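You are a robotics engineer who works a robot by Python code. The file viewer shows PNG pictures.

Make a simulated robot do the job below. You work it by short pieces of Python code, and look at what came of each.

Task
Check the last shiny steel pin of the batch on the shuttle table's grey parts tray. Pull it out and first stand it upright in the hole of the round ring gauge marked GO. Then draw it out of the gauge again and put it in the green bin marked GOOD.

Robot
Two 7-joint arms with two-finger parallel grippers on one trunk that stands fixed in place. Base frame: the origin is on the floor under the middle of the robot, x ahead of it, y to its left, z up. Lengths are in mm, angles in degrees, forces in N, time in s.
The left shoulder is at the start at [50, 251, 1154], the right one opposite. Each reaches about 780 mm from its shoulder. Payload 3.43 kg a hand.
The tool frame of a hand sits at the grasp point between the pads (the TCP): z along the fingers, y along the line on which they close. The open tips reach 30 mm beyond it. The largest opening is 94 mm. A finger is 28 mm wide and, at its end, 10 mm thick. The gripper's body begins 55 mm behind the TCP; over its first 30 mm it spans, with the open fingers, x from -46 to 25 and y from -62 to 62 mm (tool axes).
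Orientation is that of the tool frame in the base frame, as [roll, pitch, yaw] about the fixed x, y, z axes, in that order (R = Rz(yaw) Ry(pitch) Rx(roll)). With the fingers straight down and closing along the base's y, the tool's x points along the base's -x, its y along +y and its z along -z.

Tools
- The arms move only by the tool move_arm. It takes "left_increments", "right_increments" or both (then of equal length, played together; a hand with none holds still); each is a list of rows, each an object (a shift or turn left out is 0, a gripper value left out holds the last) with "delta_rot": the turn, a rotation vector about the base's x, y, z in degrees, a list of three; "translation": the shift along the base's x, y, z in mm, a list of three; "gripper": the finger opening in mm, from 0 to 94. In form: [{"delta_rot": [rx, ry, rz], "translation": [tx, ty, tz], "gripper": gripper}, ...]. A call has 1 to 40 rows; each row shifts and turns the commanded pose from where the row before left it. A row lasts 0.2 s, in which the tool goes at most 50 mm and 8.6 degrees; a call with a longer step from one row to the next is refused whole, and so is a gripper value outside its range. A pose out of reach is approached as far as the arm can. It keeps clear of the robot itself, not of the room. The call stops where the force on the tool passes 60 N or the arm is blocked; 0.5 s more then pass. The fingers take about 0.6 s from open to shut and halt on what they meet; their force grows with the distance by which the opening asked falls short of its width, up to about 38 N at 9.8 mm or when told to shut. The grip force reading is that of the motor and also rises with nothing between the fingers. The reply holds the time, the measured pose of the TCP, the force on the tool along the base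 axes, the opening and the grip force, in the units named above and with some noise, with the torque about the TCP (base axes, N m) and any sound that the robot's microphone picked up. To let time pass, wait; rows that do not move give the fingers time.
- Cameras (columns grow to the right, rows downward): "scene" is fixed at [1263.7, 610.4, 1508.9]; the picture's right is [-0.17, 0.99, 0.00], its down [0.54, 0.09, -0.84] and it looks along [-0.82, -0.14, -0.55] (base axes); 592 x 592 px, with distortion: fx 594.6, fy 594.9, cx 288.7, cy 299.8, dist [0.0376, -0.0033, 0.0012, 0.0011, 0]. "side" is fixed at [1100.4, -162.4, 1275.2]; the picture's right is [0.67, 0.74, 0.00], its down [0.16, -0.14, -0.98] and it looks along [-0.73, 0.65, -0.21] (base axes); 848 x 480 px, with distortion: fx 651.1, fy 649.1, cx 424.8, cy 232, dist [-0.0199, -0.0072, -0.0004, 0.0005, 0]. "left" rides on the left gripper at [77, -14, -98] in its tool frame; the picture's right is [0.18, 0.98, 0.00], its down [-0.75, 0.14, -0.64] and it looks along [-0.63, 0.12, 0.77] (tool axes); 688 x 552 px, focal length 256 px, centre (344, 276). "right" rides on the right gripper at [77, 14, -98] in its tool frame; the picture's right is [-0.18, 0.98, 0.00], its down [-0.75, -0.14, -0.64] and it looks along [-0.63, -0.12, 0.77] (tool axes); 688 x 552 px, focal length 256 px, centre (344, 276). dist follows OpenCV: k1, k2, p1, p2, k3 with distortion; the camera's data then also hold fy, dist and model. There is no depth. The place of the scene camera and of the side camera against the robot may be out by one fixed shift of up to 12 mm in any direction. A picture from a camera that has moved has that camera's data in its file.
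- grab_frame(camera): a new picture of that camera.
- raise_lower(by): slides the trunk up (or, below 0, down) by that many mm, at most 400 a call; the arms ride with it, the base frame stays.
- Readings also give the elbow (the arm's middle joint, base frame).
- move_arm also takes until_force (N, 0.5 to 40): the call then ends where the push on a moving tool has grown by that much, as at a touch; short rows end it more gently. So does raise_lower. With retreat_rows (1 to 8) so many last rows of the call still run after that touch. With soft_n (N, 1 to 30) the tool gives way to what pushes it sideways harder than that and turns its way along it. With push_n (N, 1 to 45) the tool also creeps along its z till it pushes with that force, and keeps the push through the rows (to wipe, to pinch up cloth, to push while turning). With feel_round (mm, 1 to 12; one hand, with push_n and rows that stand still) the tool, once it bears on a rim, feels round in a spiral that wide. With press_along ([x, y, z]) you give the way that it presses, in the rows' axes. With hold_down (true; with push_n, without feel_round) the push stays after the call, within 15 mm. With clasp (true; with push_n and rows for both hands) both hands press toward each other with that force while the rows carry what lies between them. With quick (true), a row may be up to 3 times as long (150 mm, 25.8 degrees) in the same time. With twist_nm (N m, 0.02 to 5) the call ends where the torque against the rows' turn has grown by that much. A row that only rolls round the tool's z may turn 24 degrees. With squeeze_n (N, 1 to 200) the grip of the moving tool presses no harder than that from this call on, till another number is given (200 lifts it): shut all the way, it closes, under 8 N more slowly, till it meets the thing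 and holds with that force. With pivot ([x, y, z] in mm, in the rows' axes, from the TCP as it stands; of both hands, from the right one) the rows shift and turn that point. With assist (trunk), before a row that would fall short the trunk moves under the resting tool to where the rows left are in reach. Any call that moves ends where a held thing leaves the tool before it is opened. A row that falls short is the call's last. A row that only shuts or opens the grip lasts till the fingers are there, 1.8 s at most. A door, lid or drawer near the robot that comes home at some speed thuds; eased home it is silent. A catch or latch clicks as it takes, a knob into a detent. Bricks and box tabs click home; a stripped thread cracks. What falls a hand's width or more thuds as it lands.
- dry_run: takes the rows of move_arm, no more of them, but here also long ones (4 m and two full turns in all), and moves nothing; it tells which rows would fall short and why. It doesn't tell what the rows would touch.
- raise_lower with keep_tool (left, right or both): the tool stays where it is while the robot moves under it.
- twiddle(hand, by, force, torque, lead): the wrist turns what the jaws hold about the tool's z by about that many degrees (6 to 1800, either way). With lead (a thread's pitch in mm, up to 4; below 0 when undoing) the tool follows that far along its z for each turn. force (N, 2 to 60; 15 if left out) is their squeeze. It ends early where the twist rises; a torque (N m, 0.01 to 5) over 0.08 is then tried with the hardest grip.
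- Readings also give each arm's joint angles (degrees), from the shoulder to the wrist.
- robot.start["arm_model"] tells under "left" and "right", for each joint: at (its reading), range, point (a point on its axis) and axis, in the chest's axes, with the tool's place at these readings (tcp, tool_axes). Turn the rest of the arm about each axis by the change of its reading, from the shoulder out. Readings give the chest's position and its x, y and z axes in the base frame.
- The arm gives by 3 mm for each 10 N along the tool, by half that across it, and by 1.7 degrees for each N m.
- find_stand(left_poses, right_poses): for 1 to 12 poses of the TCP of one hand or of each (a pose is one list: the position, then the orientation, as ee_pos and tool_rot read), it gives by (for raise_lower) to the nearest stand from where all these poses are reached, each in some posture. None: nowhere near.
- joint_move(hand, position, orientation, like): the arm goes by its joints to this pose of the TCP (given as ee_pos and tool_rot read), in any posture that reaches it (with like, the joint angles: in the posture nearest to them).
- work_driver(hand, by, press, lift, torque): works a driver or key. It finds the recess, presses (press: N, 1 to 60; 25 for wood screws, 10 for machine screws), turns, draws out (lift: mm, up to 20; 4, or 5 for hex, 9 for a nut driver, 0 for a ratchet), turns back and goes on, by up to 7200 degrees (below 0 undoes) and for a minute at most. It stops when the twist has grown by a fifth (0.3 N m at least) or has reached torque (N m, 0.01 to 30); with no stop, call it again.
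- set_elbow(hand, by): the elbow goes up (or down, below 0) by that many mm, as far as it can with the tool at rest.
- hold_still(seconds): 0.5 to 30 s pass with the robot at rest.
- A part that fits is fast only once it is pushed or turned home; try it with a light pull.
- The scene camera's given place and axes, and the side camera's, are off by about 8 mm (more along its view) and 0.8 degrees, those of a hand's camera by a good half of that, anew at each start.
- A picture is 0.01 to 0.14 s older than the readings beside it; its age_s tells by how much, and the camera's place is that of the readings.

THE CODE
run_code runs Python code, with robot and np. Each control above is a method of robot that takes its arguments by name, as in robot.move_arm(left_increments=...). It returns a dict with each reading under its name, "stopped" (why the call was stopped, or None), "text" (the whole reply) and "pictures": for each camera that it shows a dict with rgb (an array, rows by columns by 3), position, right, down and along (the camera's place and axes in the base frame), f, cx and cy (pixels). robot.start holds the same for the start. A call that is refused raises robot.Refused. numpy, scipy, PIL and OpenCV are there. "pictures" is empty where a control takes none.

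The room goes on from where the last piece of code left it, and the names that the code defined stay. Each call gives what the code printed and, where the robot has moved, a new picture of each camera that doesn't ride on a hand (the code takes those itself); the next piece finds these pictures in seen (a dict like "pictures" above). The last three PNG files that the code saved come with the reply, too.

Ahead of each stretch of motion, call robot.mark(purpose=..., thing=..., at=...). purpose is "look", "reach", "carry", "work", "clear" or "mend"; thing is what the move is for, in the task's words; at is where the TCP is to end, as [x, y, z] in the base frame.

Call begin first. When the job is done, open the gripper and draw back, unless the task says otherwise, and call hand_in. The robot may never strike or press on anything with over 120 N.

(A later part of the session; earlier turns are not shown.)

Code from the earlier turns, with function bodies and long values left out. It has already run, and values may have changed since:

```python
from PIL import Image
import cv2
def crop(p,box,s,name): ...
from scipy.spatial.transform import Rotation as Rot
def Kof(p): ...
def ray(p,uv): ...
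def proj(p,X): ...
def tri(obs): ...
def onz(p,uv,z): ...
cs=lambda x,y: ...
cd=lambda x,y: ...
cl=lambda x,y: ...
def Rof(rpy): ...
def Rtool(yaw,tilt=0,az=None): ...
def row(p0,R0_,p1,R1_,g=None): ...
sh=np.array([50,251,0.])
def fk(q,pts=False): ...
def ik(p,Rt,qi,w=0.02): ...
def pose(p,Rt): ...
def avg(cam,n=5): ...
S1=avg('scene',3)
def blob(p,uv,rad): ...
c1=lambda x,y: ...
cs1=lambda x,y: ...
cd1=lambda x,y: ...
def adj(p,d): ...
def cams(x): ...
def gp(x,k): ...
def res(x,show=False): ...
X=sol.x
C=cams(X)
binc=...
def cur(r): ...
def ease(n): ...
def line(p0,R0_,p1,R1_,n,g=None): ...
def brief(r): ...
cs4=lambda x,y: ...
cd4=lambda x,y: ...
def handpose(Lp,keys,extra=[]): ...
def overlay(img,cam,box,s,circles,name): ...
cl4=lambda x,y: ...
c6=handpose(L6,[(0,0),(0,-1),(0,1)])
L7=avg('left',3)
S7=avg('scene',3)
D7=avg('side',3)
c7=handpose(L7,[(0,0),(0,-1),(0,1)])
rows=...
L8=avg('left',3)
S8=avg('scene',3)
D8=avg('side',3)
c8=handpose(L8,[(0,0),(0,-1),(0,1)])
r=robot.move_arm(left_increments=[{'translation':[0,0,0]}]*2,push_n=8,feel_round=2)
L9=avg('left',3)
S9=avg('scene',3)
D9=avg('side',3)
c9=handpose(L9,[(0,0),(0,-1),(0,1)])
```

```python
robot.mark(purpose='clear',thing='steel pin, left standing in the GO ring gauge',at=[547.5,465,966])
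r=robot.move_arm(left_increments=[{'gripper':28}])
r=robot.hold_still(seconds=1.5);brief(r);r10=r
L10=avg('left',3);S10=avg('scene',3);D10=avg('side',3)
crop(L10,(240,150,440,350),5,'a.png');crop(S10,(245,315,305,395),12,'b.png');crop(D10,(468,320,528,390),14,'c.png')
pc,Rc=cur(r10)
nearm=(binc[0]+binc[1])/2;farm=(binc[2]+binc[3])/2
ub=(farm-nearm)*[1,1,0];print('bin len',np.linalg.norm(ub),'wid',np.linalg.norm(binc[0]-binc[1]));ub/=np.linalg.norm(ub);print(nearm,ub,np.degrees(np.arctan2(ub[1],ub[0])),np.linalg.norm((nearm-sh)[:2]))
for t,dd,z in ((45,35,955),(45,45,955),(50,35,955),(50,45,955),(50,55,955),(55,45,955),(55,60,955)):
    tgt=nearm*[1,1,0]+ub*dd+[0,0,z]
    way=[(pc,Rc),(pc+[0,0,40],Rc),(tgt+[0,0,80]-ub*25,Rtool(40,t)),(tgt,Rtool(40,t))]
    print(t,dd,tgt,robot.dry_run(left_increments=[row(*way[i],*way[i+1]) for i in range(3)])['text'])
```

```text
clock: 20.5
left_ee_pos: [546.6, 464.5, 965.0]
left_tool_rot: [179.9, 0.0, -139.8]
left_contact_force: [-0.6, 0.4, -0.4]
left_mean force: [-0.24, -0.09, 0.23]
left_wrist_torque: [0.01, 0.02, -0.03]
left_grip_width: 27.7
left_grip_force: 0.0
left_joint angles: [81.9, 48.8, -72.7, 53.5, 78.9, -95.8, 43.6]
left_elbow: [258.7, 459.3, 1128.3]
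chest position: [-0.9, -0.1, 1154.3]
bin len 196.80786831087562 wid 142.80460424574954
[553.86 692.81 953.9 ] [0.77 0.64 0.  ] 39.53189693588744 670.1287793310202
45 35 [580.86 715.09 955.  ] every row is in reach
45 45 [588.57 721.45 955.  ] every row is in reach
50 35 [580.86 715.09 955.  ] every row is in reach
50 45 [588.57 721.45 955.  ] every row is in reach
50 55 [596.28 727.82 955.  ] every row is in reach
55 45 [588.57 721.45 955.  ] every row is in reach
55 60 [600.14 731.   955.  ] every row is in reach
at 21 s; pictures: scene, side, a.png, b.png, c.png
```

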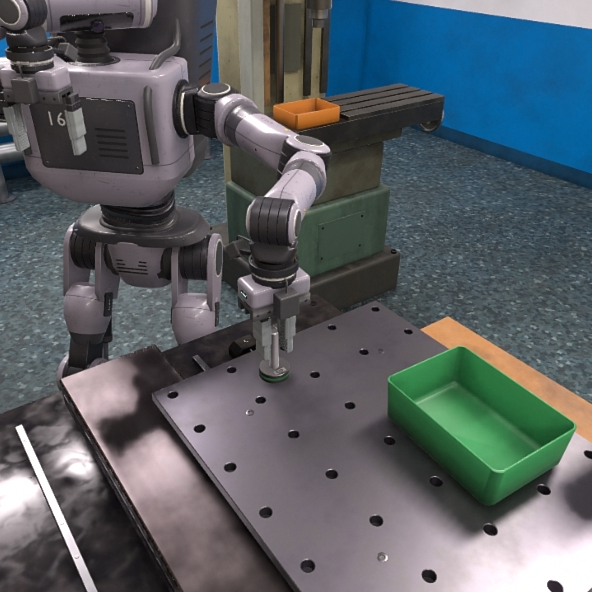

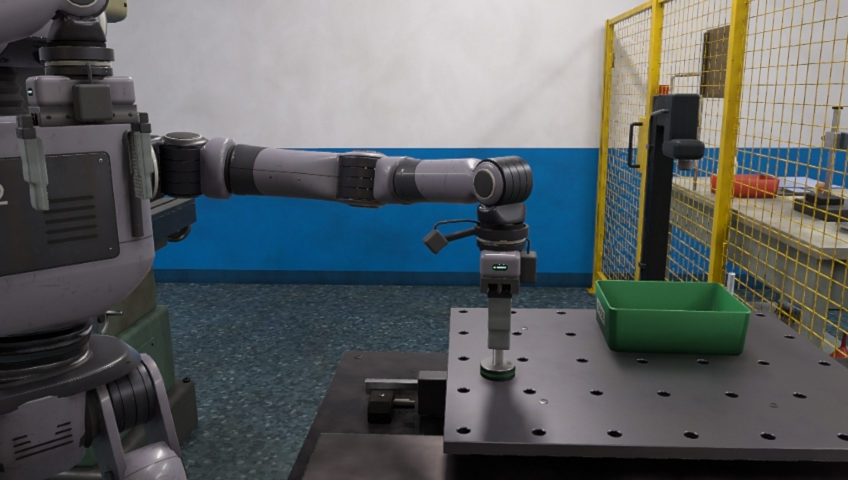

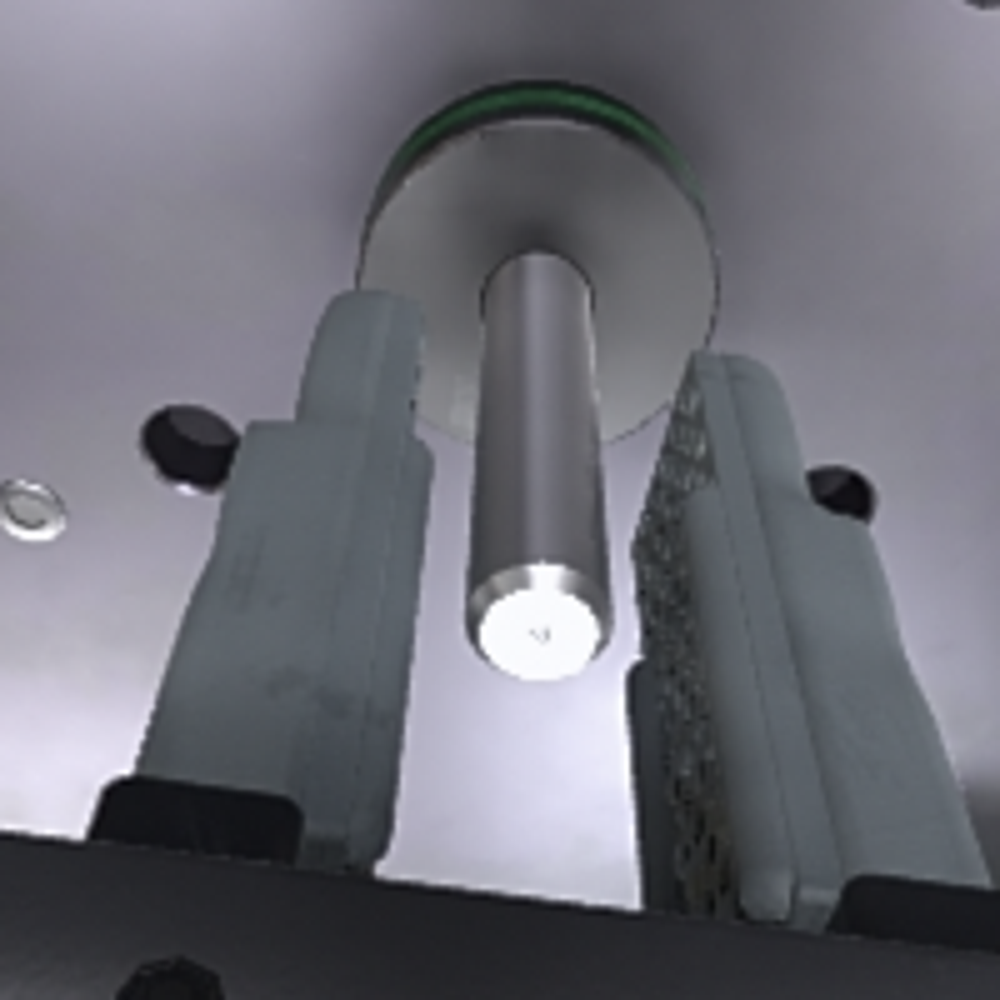

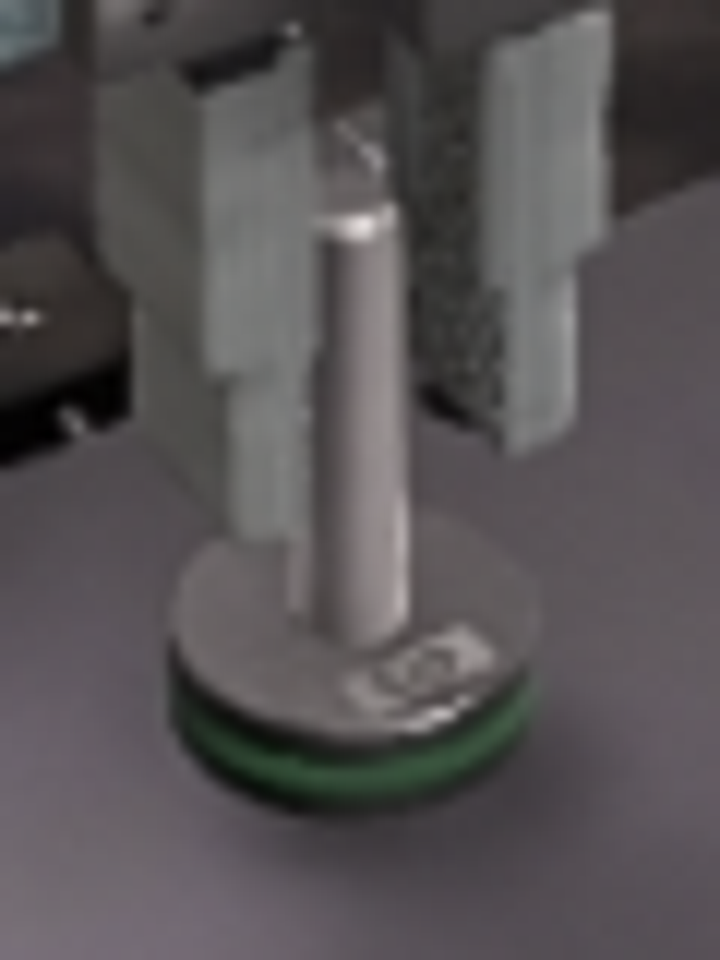

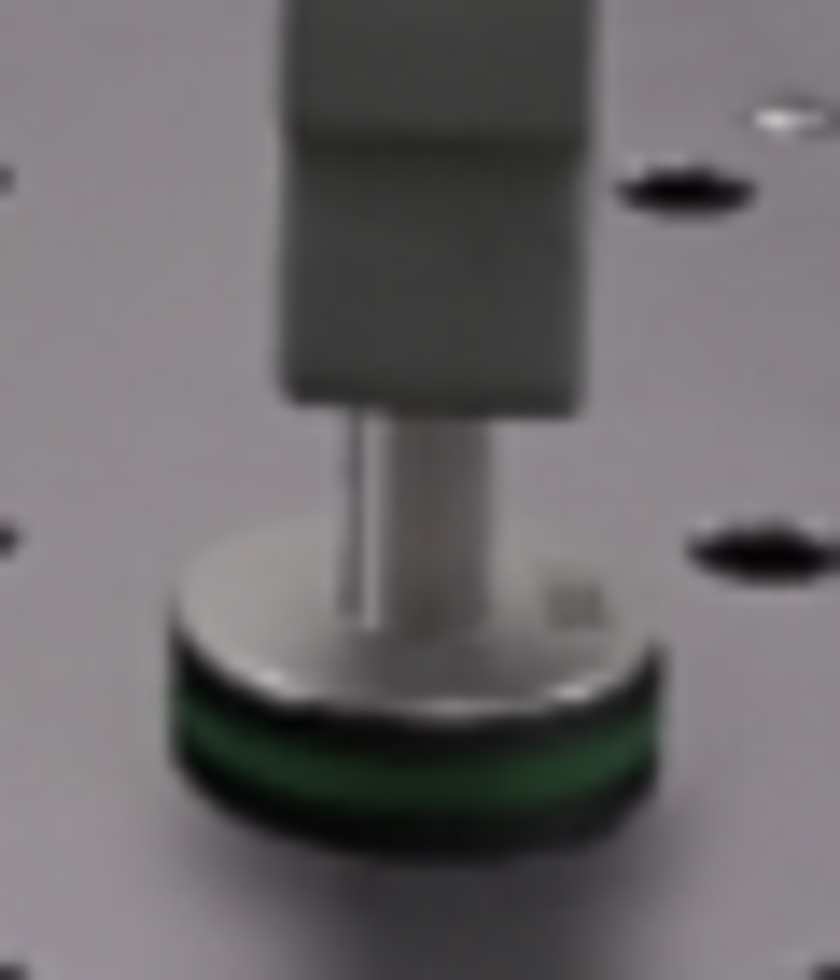

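```python
robot.mark(purpose='reach',thing='steel pin in the GO ring gauge',at=[547,464.5,965])
r=robot.move_arm(left_increments=[{'gripper':0}]);brief(r)
robot.mark(purpose='work',thing='steel pin, drawn out of the GO ring gauge',at=[547,464.5,991])
r=robot.move_arm(left_increments=[{'translation':[0,0,z]} for z in (2,3.5,4.5,5,6,5)]);brief(r);r11=r
L11=avg('left',2);S11=avg('scene',2);D11=avg('side',2)
crop(L11,(240,150,440,350),4,'a.png');crop(D11,(468,310,528,390),12,'c.png')
```

```text
clock: 21.3
left_ee_pos: [546.7, 464.4, 965.1]
left_tool_rot: [-180.0, 0.0, -139.8]
left_contact_force: [0.1, 0.4, 0.1]
left_mean force: [-0.09, -0.41, 0.0]
left_wrist_torque: [0.04, 0.01, -0.03]
left_grip_width: 12.8
left_grip_force: 37.8
left_joint angles: [81.9, 48.8, -72.7, 53.5, 79.0, -95.8, 43.6]
left_elbow: [258.7, 459.3, 1128.3]
left joints allow a turn about the tool's z of: [210.0, -130.0]
chest position: [-0.9, -0.1, 1154.3]
clock: 23.0
left_ee_pos: [547.7, 465.5, 992.0]
left_tool_rot: [179.9, 0.0, -139.8]
left_contact_force: [-0.1, 0.3, -0.4]
left_wrist_torque: [0.02, 0.03, -0.01]
left_grip_width: 12.9
left_grip_force: 37.6
left_joint angles: [84.7, 48.5, -71.9, 53.1, 78.6, -99.1, 43.4]
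left_elbow: [260.1, 460.1, 1140.8]
left joints allow a turn about the tool's z of: [210.0, -130.0]
chest position: [-0.8, -0.0, 1154.3]
at 23 s; pictures: scene, side, a.png, c.png
```

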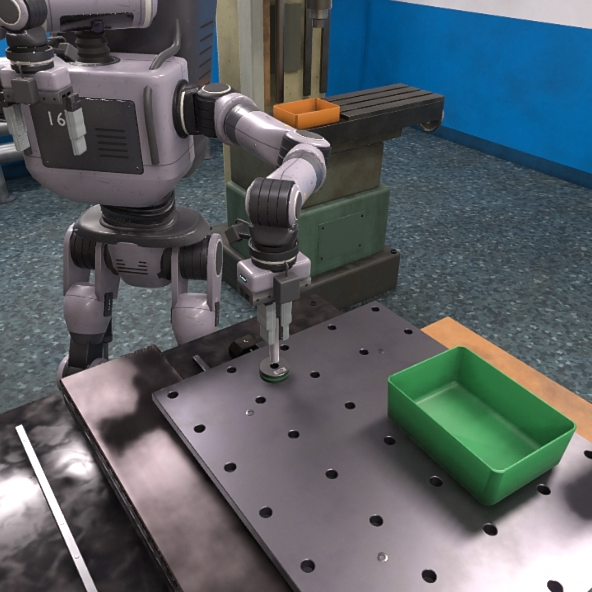

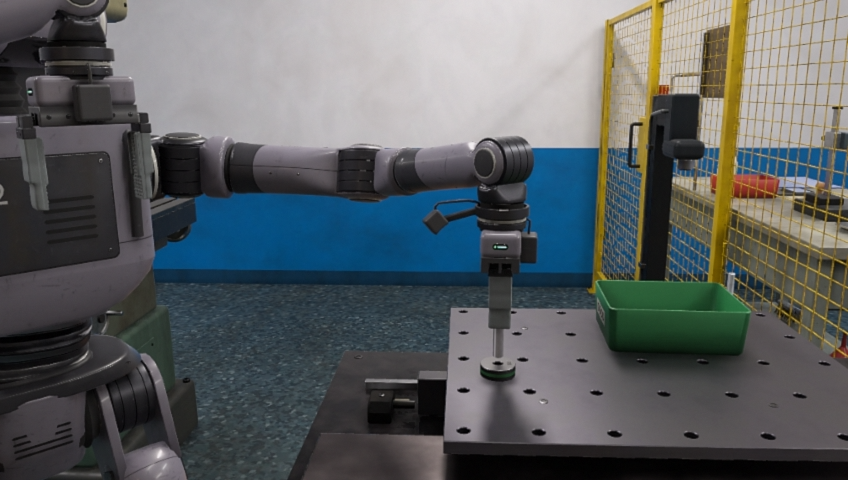

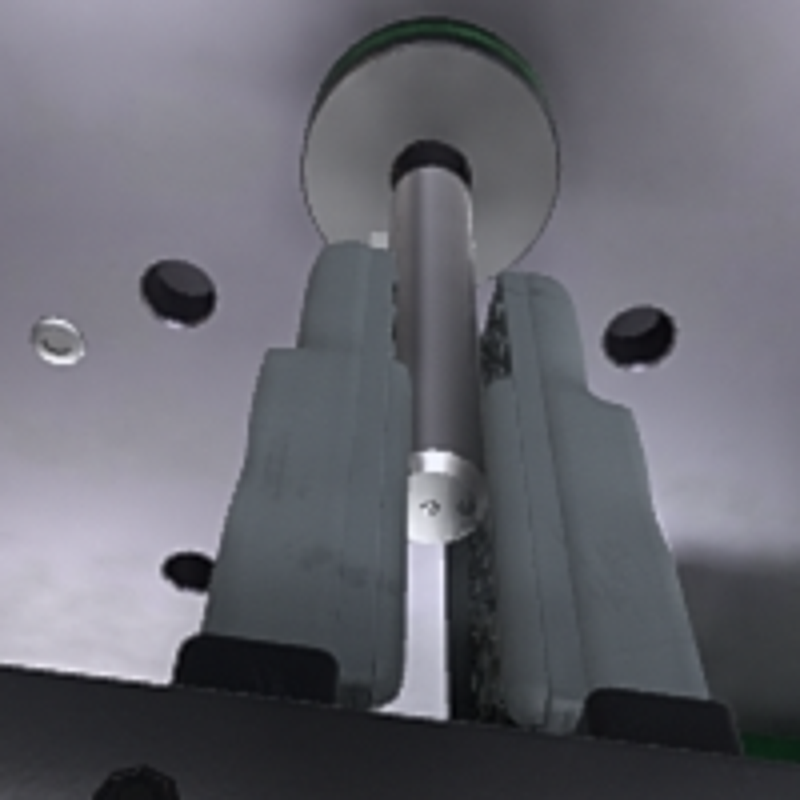

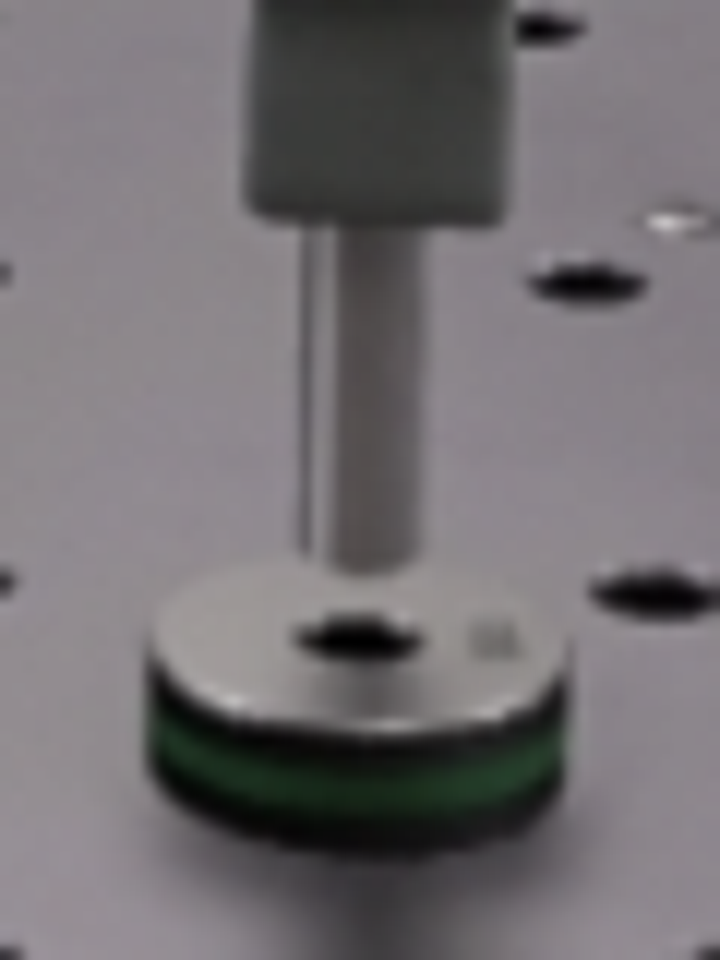

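```python
pc,Rc=cur(r11);pc=np.array([547.2,465,991.5])
Rb=Rtool(40,47);tgt=nearm*[1,1,0]+ub*43+[0,0,947.5]
endp=tgt+[0,0,38]
B=np.array([pc,pc+[-5,50,75],endp+[-14,-30,85],endp])
def bez(s): return ((1-s)**3)*B[0]+3*s*(1-s)**2*B[1]+3*s*s*(1-s)*B[2]+s**3*B[3]
ss=np.linspace(0,1,300);pp=np.array([bez(s) for s in ss]);al=np.r_[0,np.cumsum(np.linalg.norm(np.diff(pp,axis=0),axis=1))]
n=13;e=ease(n);dr=(Rb*Rc.inv()).as_rotvec()
way=[(bez(np.interp(a*al[-1],al,ss)),Rot.from_rotvec(dr*min(1,a/0.9))*Rc) for a in e]
rows=[row(*way[i],*way[i+1]) for i in range(n)]
wall=np.array([(binc[i]+(binc[(i+1)%4]-binc[i])*s)*[1,1,0]+[0,0,z] for i in range(4) for s in np.linspace(0,1,80) for z in np.linspace(890,956,20)])
def clr(p,Rt):
    W=Rt.inv().apply(wall-p);o=[]
    for lo,hi in [((-7,-7,-5),(7,7,77)),((-14,-25,-55),(14,25,30)),((-46,-62,-120),(25,62,-55)),((55,-40,-135),(110,12,-75))]:
        o.append(round(float(np.linalg.norm(np.maximum(0,np.maximum(np.array(lo)-W,W-np.array(hi))),axis=1).min())))
    return o
q=np.array(r11['left_joint angles'])
for (p,Rt),rw in zip(way[1:]+[(tgt,Rb)],rows+[rows[-1]]):
    q,er=ik(p,Rt,q);print(p,clr(p,Rt),round(np.linalg.norm(rw['translation'])),round(np.linalg.norm(rw['delta_rot']),1),q.round(),round(er,1))
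print(robot.dry_run(left_increments=rows+[{'translation':[0,0,-44]}])['text'])
```

```text
[ 546.71  473.68 1002.52] [161, 148, 149, 250] 14 2.4 [ 86.  50. -72.  55.  77. -99.  44.] 0.0
[ 546.84  487.39 1014.99] [144, 137, 155, 248] 19 3.2 [ 87.  52. -72.  57.  76. -98.  43.] 0.0
[ 547.94  506.1  1026.92] [121, 122, 160, 241] 22 3.9 [ 88.  54. -72.  58.  74. -96.  42.] 0.0
[ 550.11  529.01 1036.89] [95, 107, 165, 232] 25 4.4 [ 89.  56. -72.  58.  71. -93.  40.] 0.0
[ 553.26  554.99 1044.04] [66, 93, 167, 219] 27 4.7 [ 89.  57. -72.  58.  69. -89.  38.] 0.0
[ 557.25  582.8  1047.9 ] [40, 82, 167, 203] 28 4.9 [ 89.  59. -72.  57.  66. -84.  36.] 0.0
[ 561.85  611.2  1048.16] [26, 73, 158, 186] 29 5.0 [ 88.  60. -72.  55.  64. -79.  33.] 0.0
[ 566.85  638.89 1044.64] [24, 59, 143, 165] 28 4.9 [ 87.  61. -72.  53.  63. -72.  31.] 0.0
[ 571.98  664.48 1037.27] [35, 49, 123, 142] 27 4.7 [ 85.  62. -72.  50.  62. -65.  30.] 0.0
[ 576.92  686.46 1026.26] [46, 45, 103, 117] 25 4.4 [ 83.  62. -73.  46.  61. -57.  28.] 0.0
[ 581.28  703.33 1012.53] [53, 45, 82, 94] 22 3.9 [ 80.  61. -73.  43.  60. -50.  28.] 0.0
[584.71 714.35 998.05] [49, 42, 64, 76] 19 0.5 [ 79.  58. -72.  37.  62. -46.  24.] 0.0
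[587.03 720.18 985.5 ] [44, 37, 51, 64] 14 0.0 [ 78.  56. -71.  31.  64. -44.  21.] 0.0
[587.03 720.18 947.5 ] [35, 9, 18, 49] 14 0.0 [ 74.  54. -71.  27.  66. -39.  20.] 0.0
every row is in reach
at 23 s; pictures: scene, side
```

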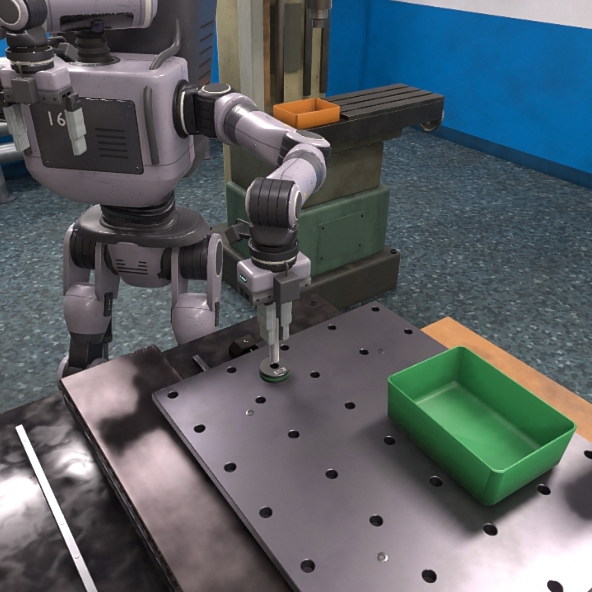

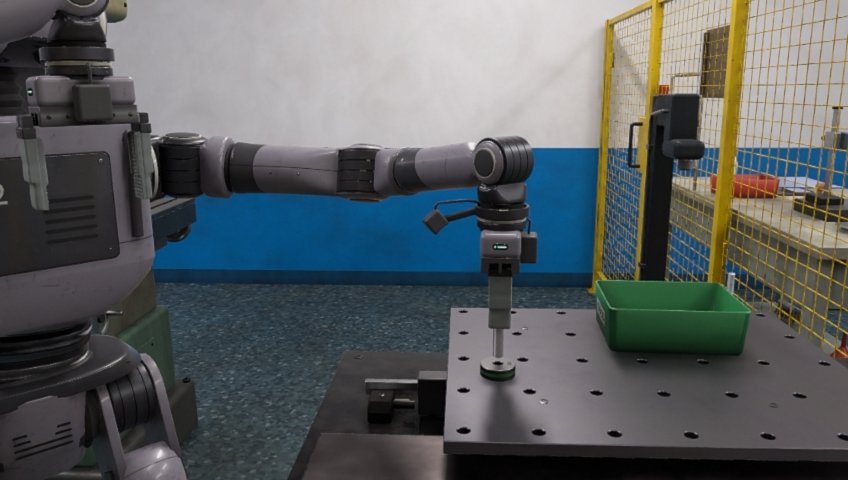

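```python
robot.mark(purpose='carry',thing='steel pin to the green bin marked GOOD',at=[float(v) for v in tgt])
r=robot.move_arm(left_increments=rows);brief(r);r12=r
L12=avg('left',2);S12=avg('scene',2);D12=avg('side',2)
c12=adj(L12,X[12:18]);im=cv2.resize(L12['rgb'],None,fx=1.5,fy=1.5,interpolation=cv2.INTER_CUBIC)
for a in proj(c12,np.array([binc[0]+(binc[1]-binc[0])*s for s in np.linspace(0,1,9)])): cv2.circle(im,tuple(int(v) for v in (a+.5)*1.5),2,(255,0,0),-1)
Image.fromarray(im).rotate(180).save('a.png');crop(D12,(500,190,780,380),4,'b.png')
```

```text
clock: 26.1
left_ee_pos: [587.1, 720.3, 984.3]
left_tool_rot: [180.0, 47.4, -140.1]
left_contact_force: [0.3, 0.0, -0.3]
left_wrist_torque: [0.0, 0.0, -0.03]
left_grip_width: 12.8
left_grip_force: 38.2
left_joint angles: [77.4, 56.4, -69.7, 31.9, 62.9, -43.7, 20.8]
left_elbow: [224.9, 488.5, 1117.8]
left joints allow a turn about the tool's z of: [190.0, -150.0]
chest position: [-0.9, -0.0, 1154.6]
at 26 s; pictures: scene, side, a.png, b.png
```

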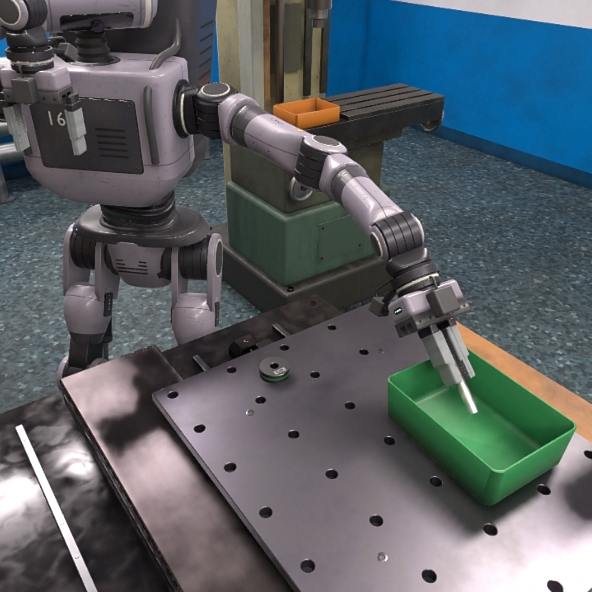

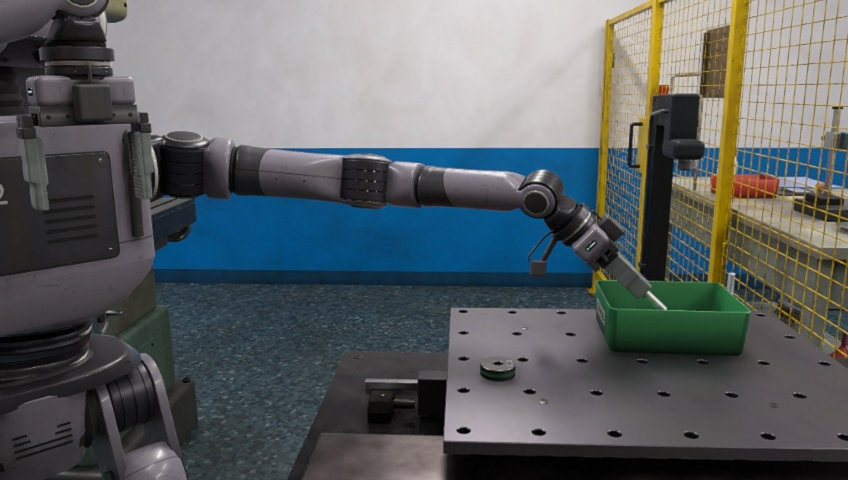

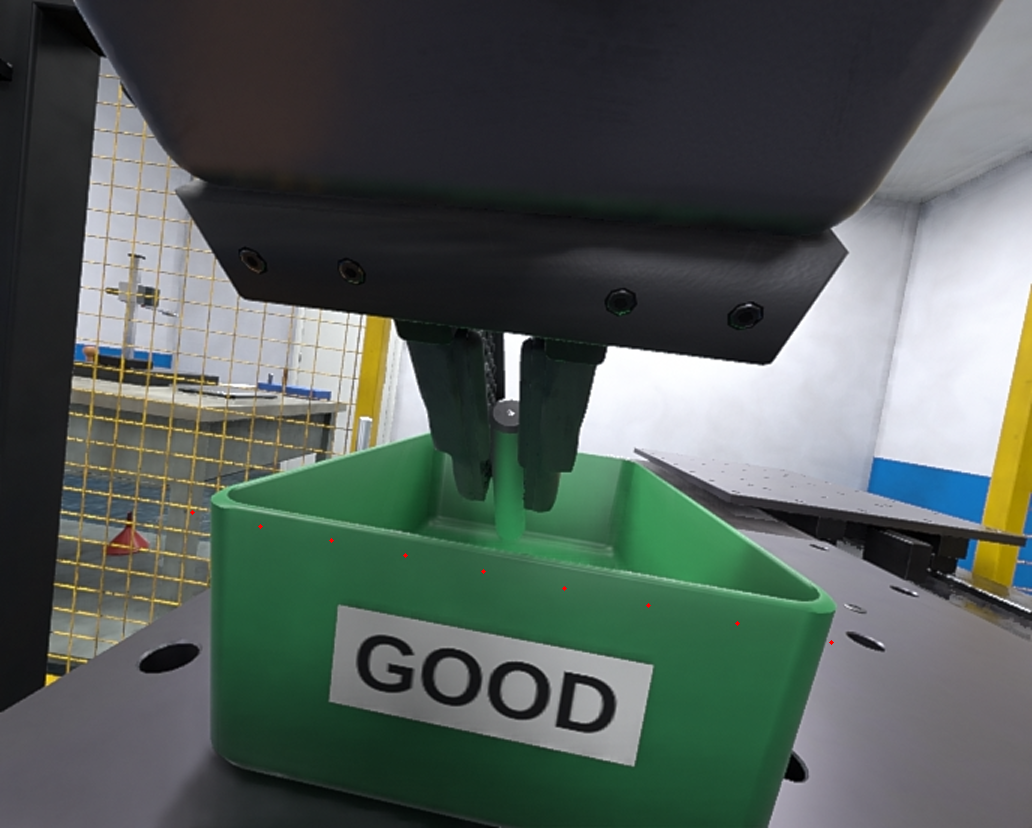

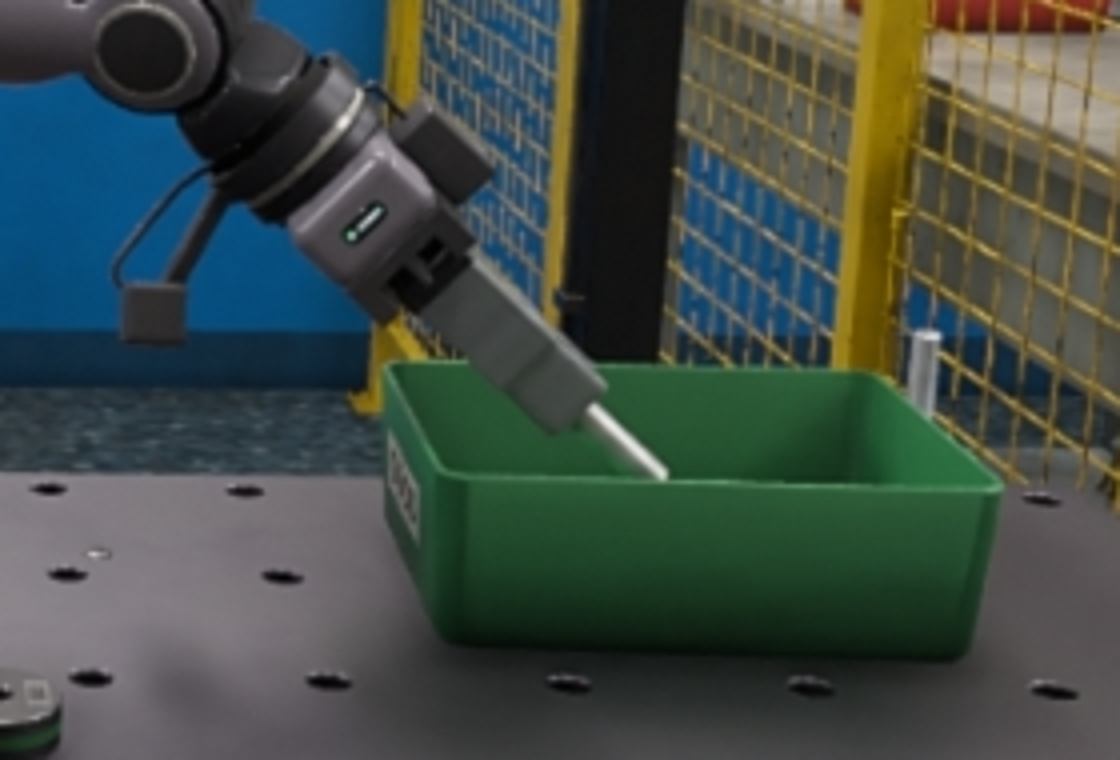

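```python
zs=[5,5,5,5,5,4,3,2.5,2,1.5]
rows=[{'translation':[float(v) for v in ub*5*z/sum(zs)+[0,0,-z]]} for z in zs]
print(robot.dry_run(left_increments=rows)['text'])
r=robot.move_arm(left_increments=rows,until_force=3);brief(r);r13=r
L13=avg('left',2);S13=avg('scene',2);D13=avg('side',2)
Image.fromarray(L13['rgb']).rotate(180).save('a.png');crop(D13,(500,210,780,380),4,'b.png');crop(S13,(370,300,592,530),4,'c.png')
```

```text
every row is in reach
clock: 28.7
left_ee_pos: [590.2, 724.6, 950.6]
left_tool_rot: [-179.8, 47.7, -140.1]
left_contact_force: [-0.1, 0.3, 1.0]
left_wrist_torque: [0.02, -0.01, 0.01]
left_grip_width: 12.8
left_grip_force: 38.5
left_joint angles: [74.4, 51.6, -67.5, 22.7, 65.6, -38.2, 15.5]
left_elbow: [242.8, 472.7, 1107.6]
left joints allow a turn about the tool's z of: [190.0, -160.0]
chest position: [-1.0, -0.3, 1154.5]
stopped in row 10 (left hand): the force on the tool changed by as much as was asked; the commanded pose now lies on the row's line, as far along as the tool got
at 29 s; pictures: scene, side, a.png, b.png, c.png
```

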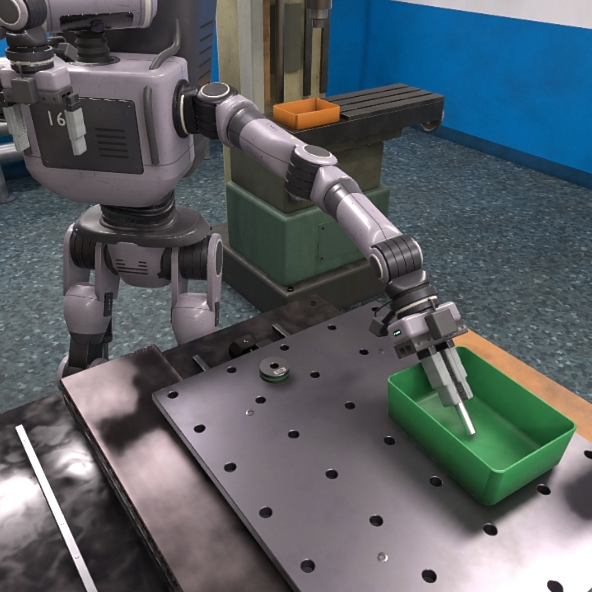

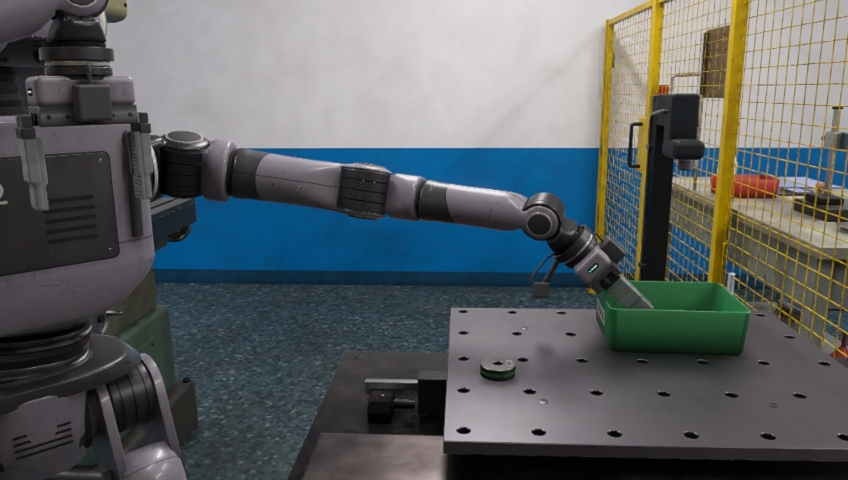

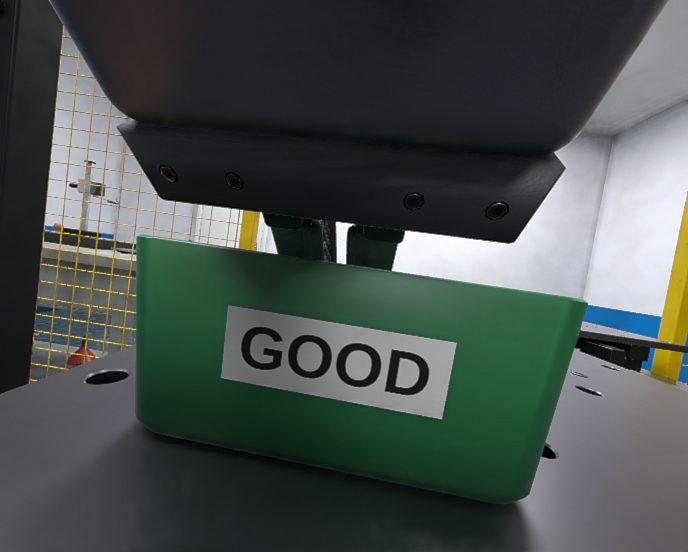

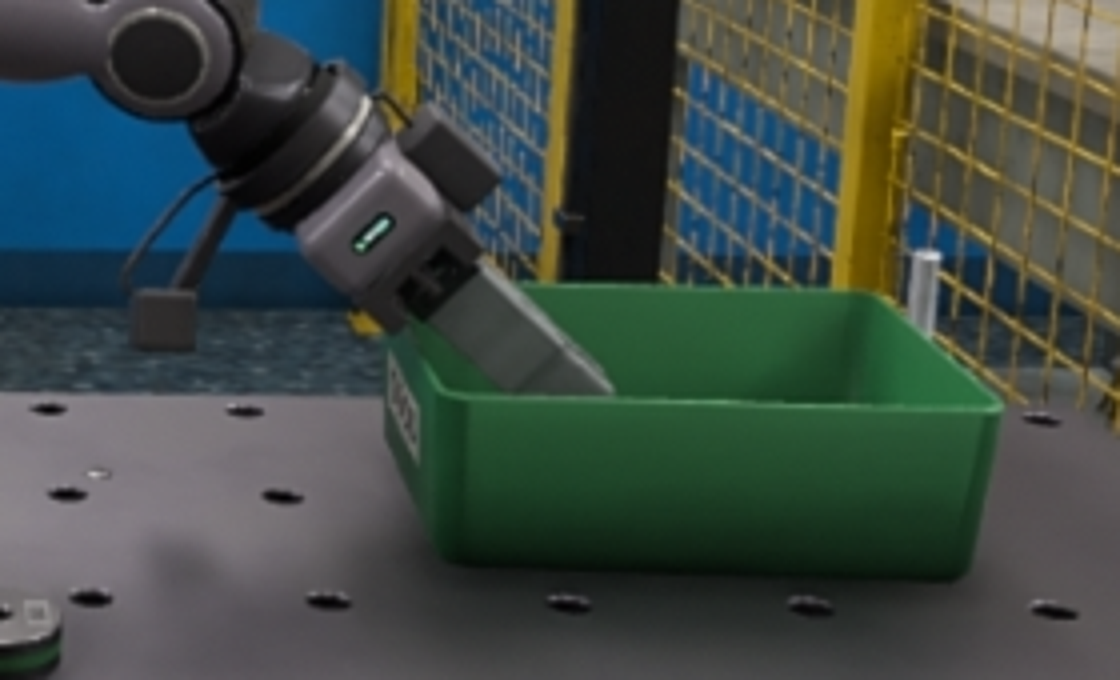

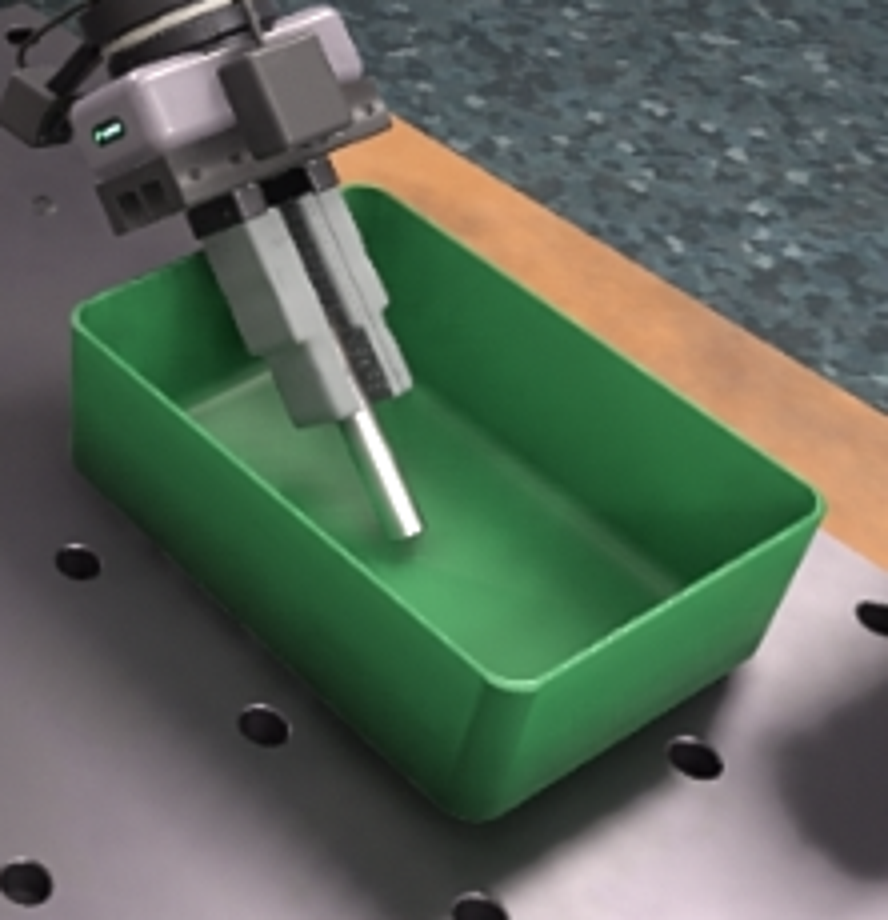

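```python
pc,Rc=cur(r13);out=pc-ub*85+[0,0,120]
robot.mark(purpose='clear',thing='steel pin in the green bin marked GOOD',at=[float(v) for v in out])
rows=[{'gripper':34}]+line(pc,Rc,out,Rc,7,g=[40,52,70,88,94,94,94])
r=robot.move_arm(left_increments=rows);brief(r);r14=r
L14=avg('left',1);S14=avg('scene',2);D14=avg('side',1)
Image.fromarray(L14['rgb']).rotate(180).save('a.png');crop(S14,(370,300,592,530),4,'c.png')
Image.fromarray(np.hstack([S1['rgb'][345:395,248:298],S14['rgb'][345:395,248:298]])).resize((1000,500),Image.BICUBIC).save('b.png')
print('gauge now',tri([(C['S'],blob(S14,(274,366),6)),(C['D'],blob(D14,(498,363),6))])[0],'was',X[27:30])
```

```text
clock: 31.0
left_ee_pos: [523.1, 670.8, 1071.1]
left_tool_rot: [179.9, 47.3, -140.1]
left_contact_force: [0.4, -0.4, 0.3]
left_wrist_torque: [-0.02, -0.03, 0.01]
left_grip_width: 94.0
left_grip_force: 0.0
left_joint angles: [78.3, 76.6, -65.7, 72.9, 55.2, -62.9, 39.2]
left_elbow: [138.5, 534.6, 1149.4]
left joints allow a turn about the tool's z of: [210.0, -130.0]
chest position: [-0.8, -0.1, 1154.5]
gauge now [544.06 464.16 904.66] was [546.57 462.75 904.77]
at 31 s; pictures: scene, side, a.png, c.png, b.png
```

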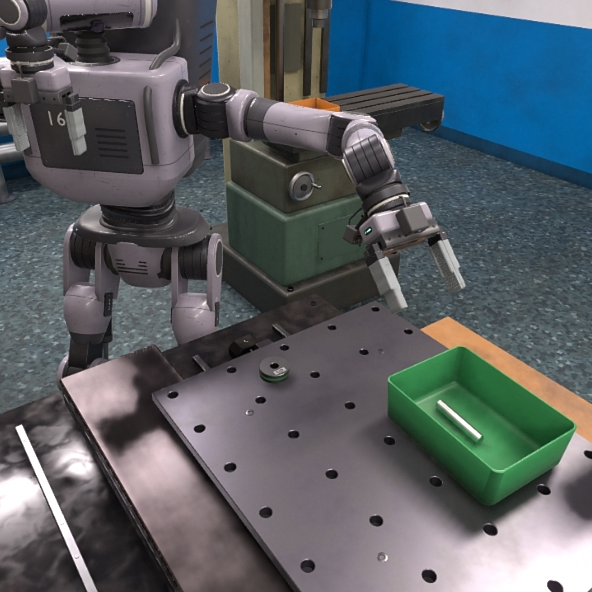

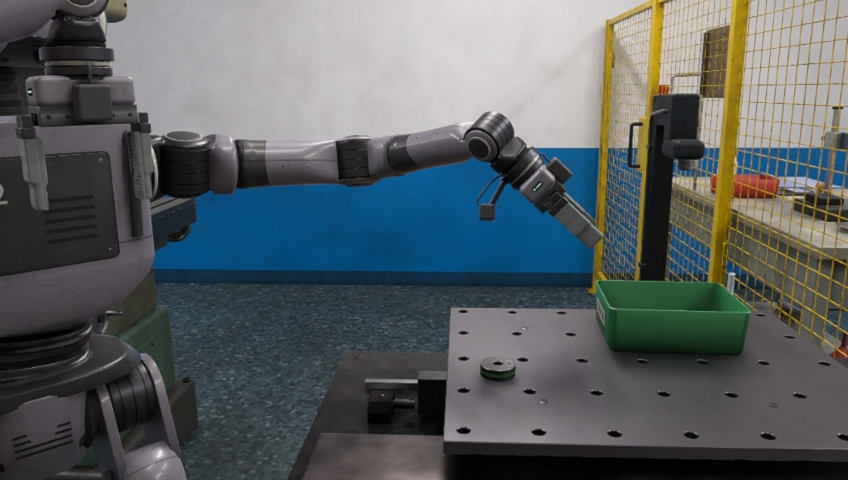

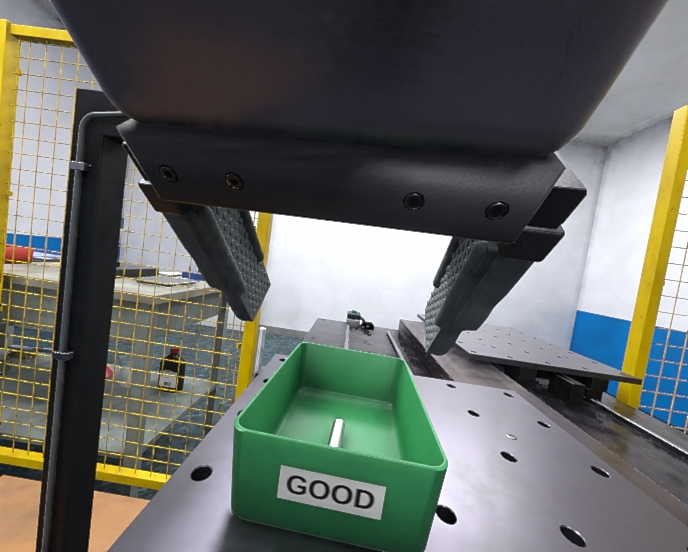

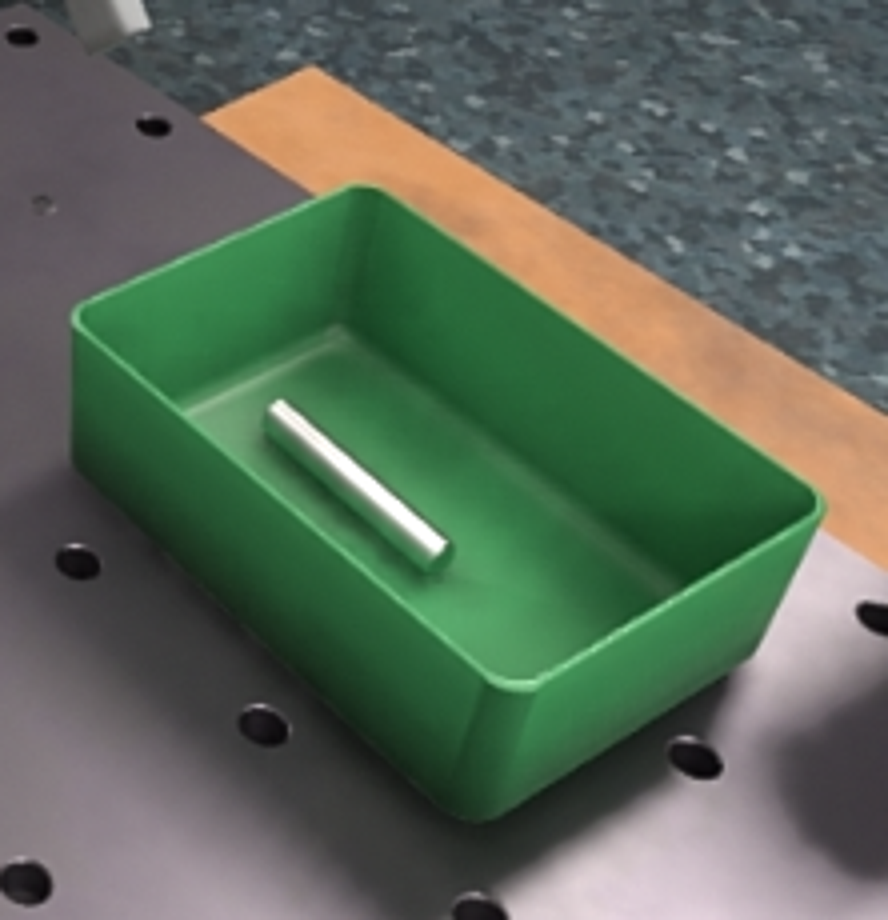

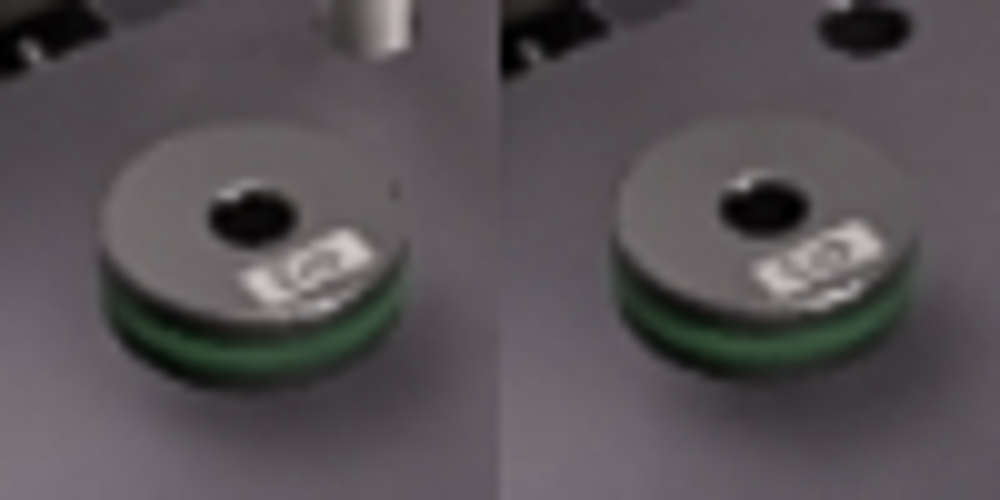

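Request:
hand_in()

```text
Handed in.
```

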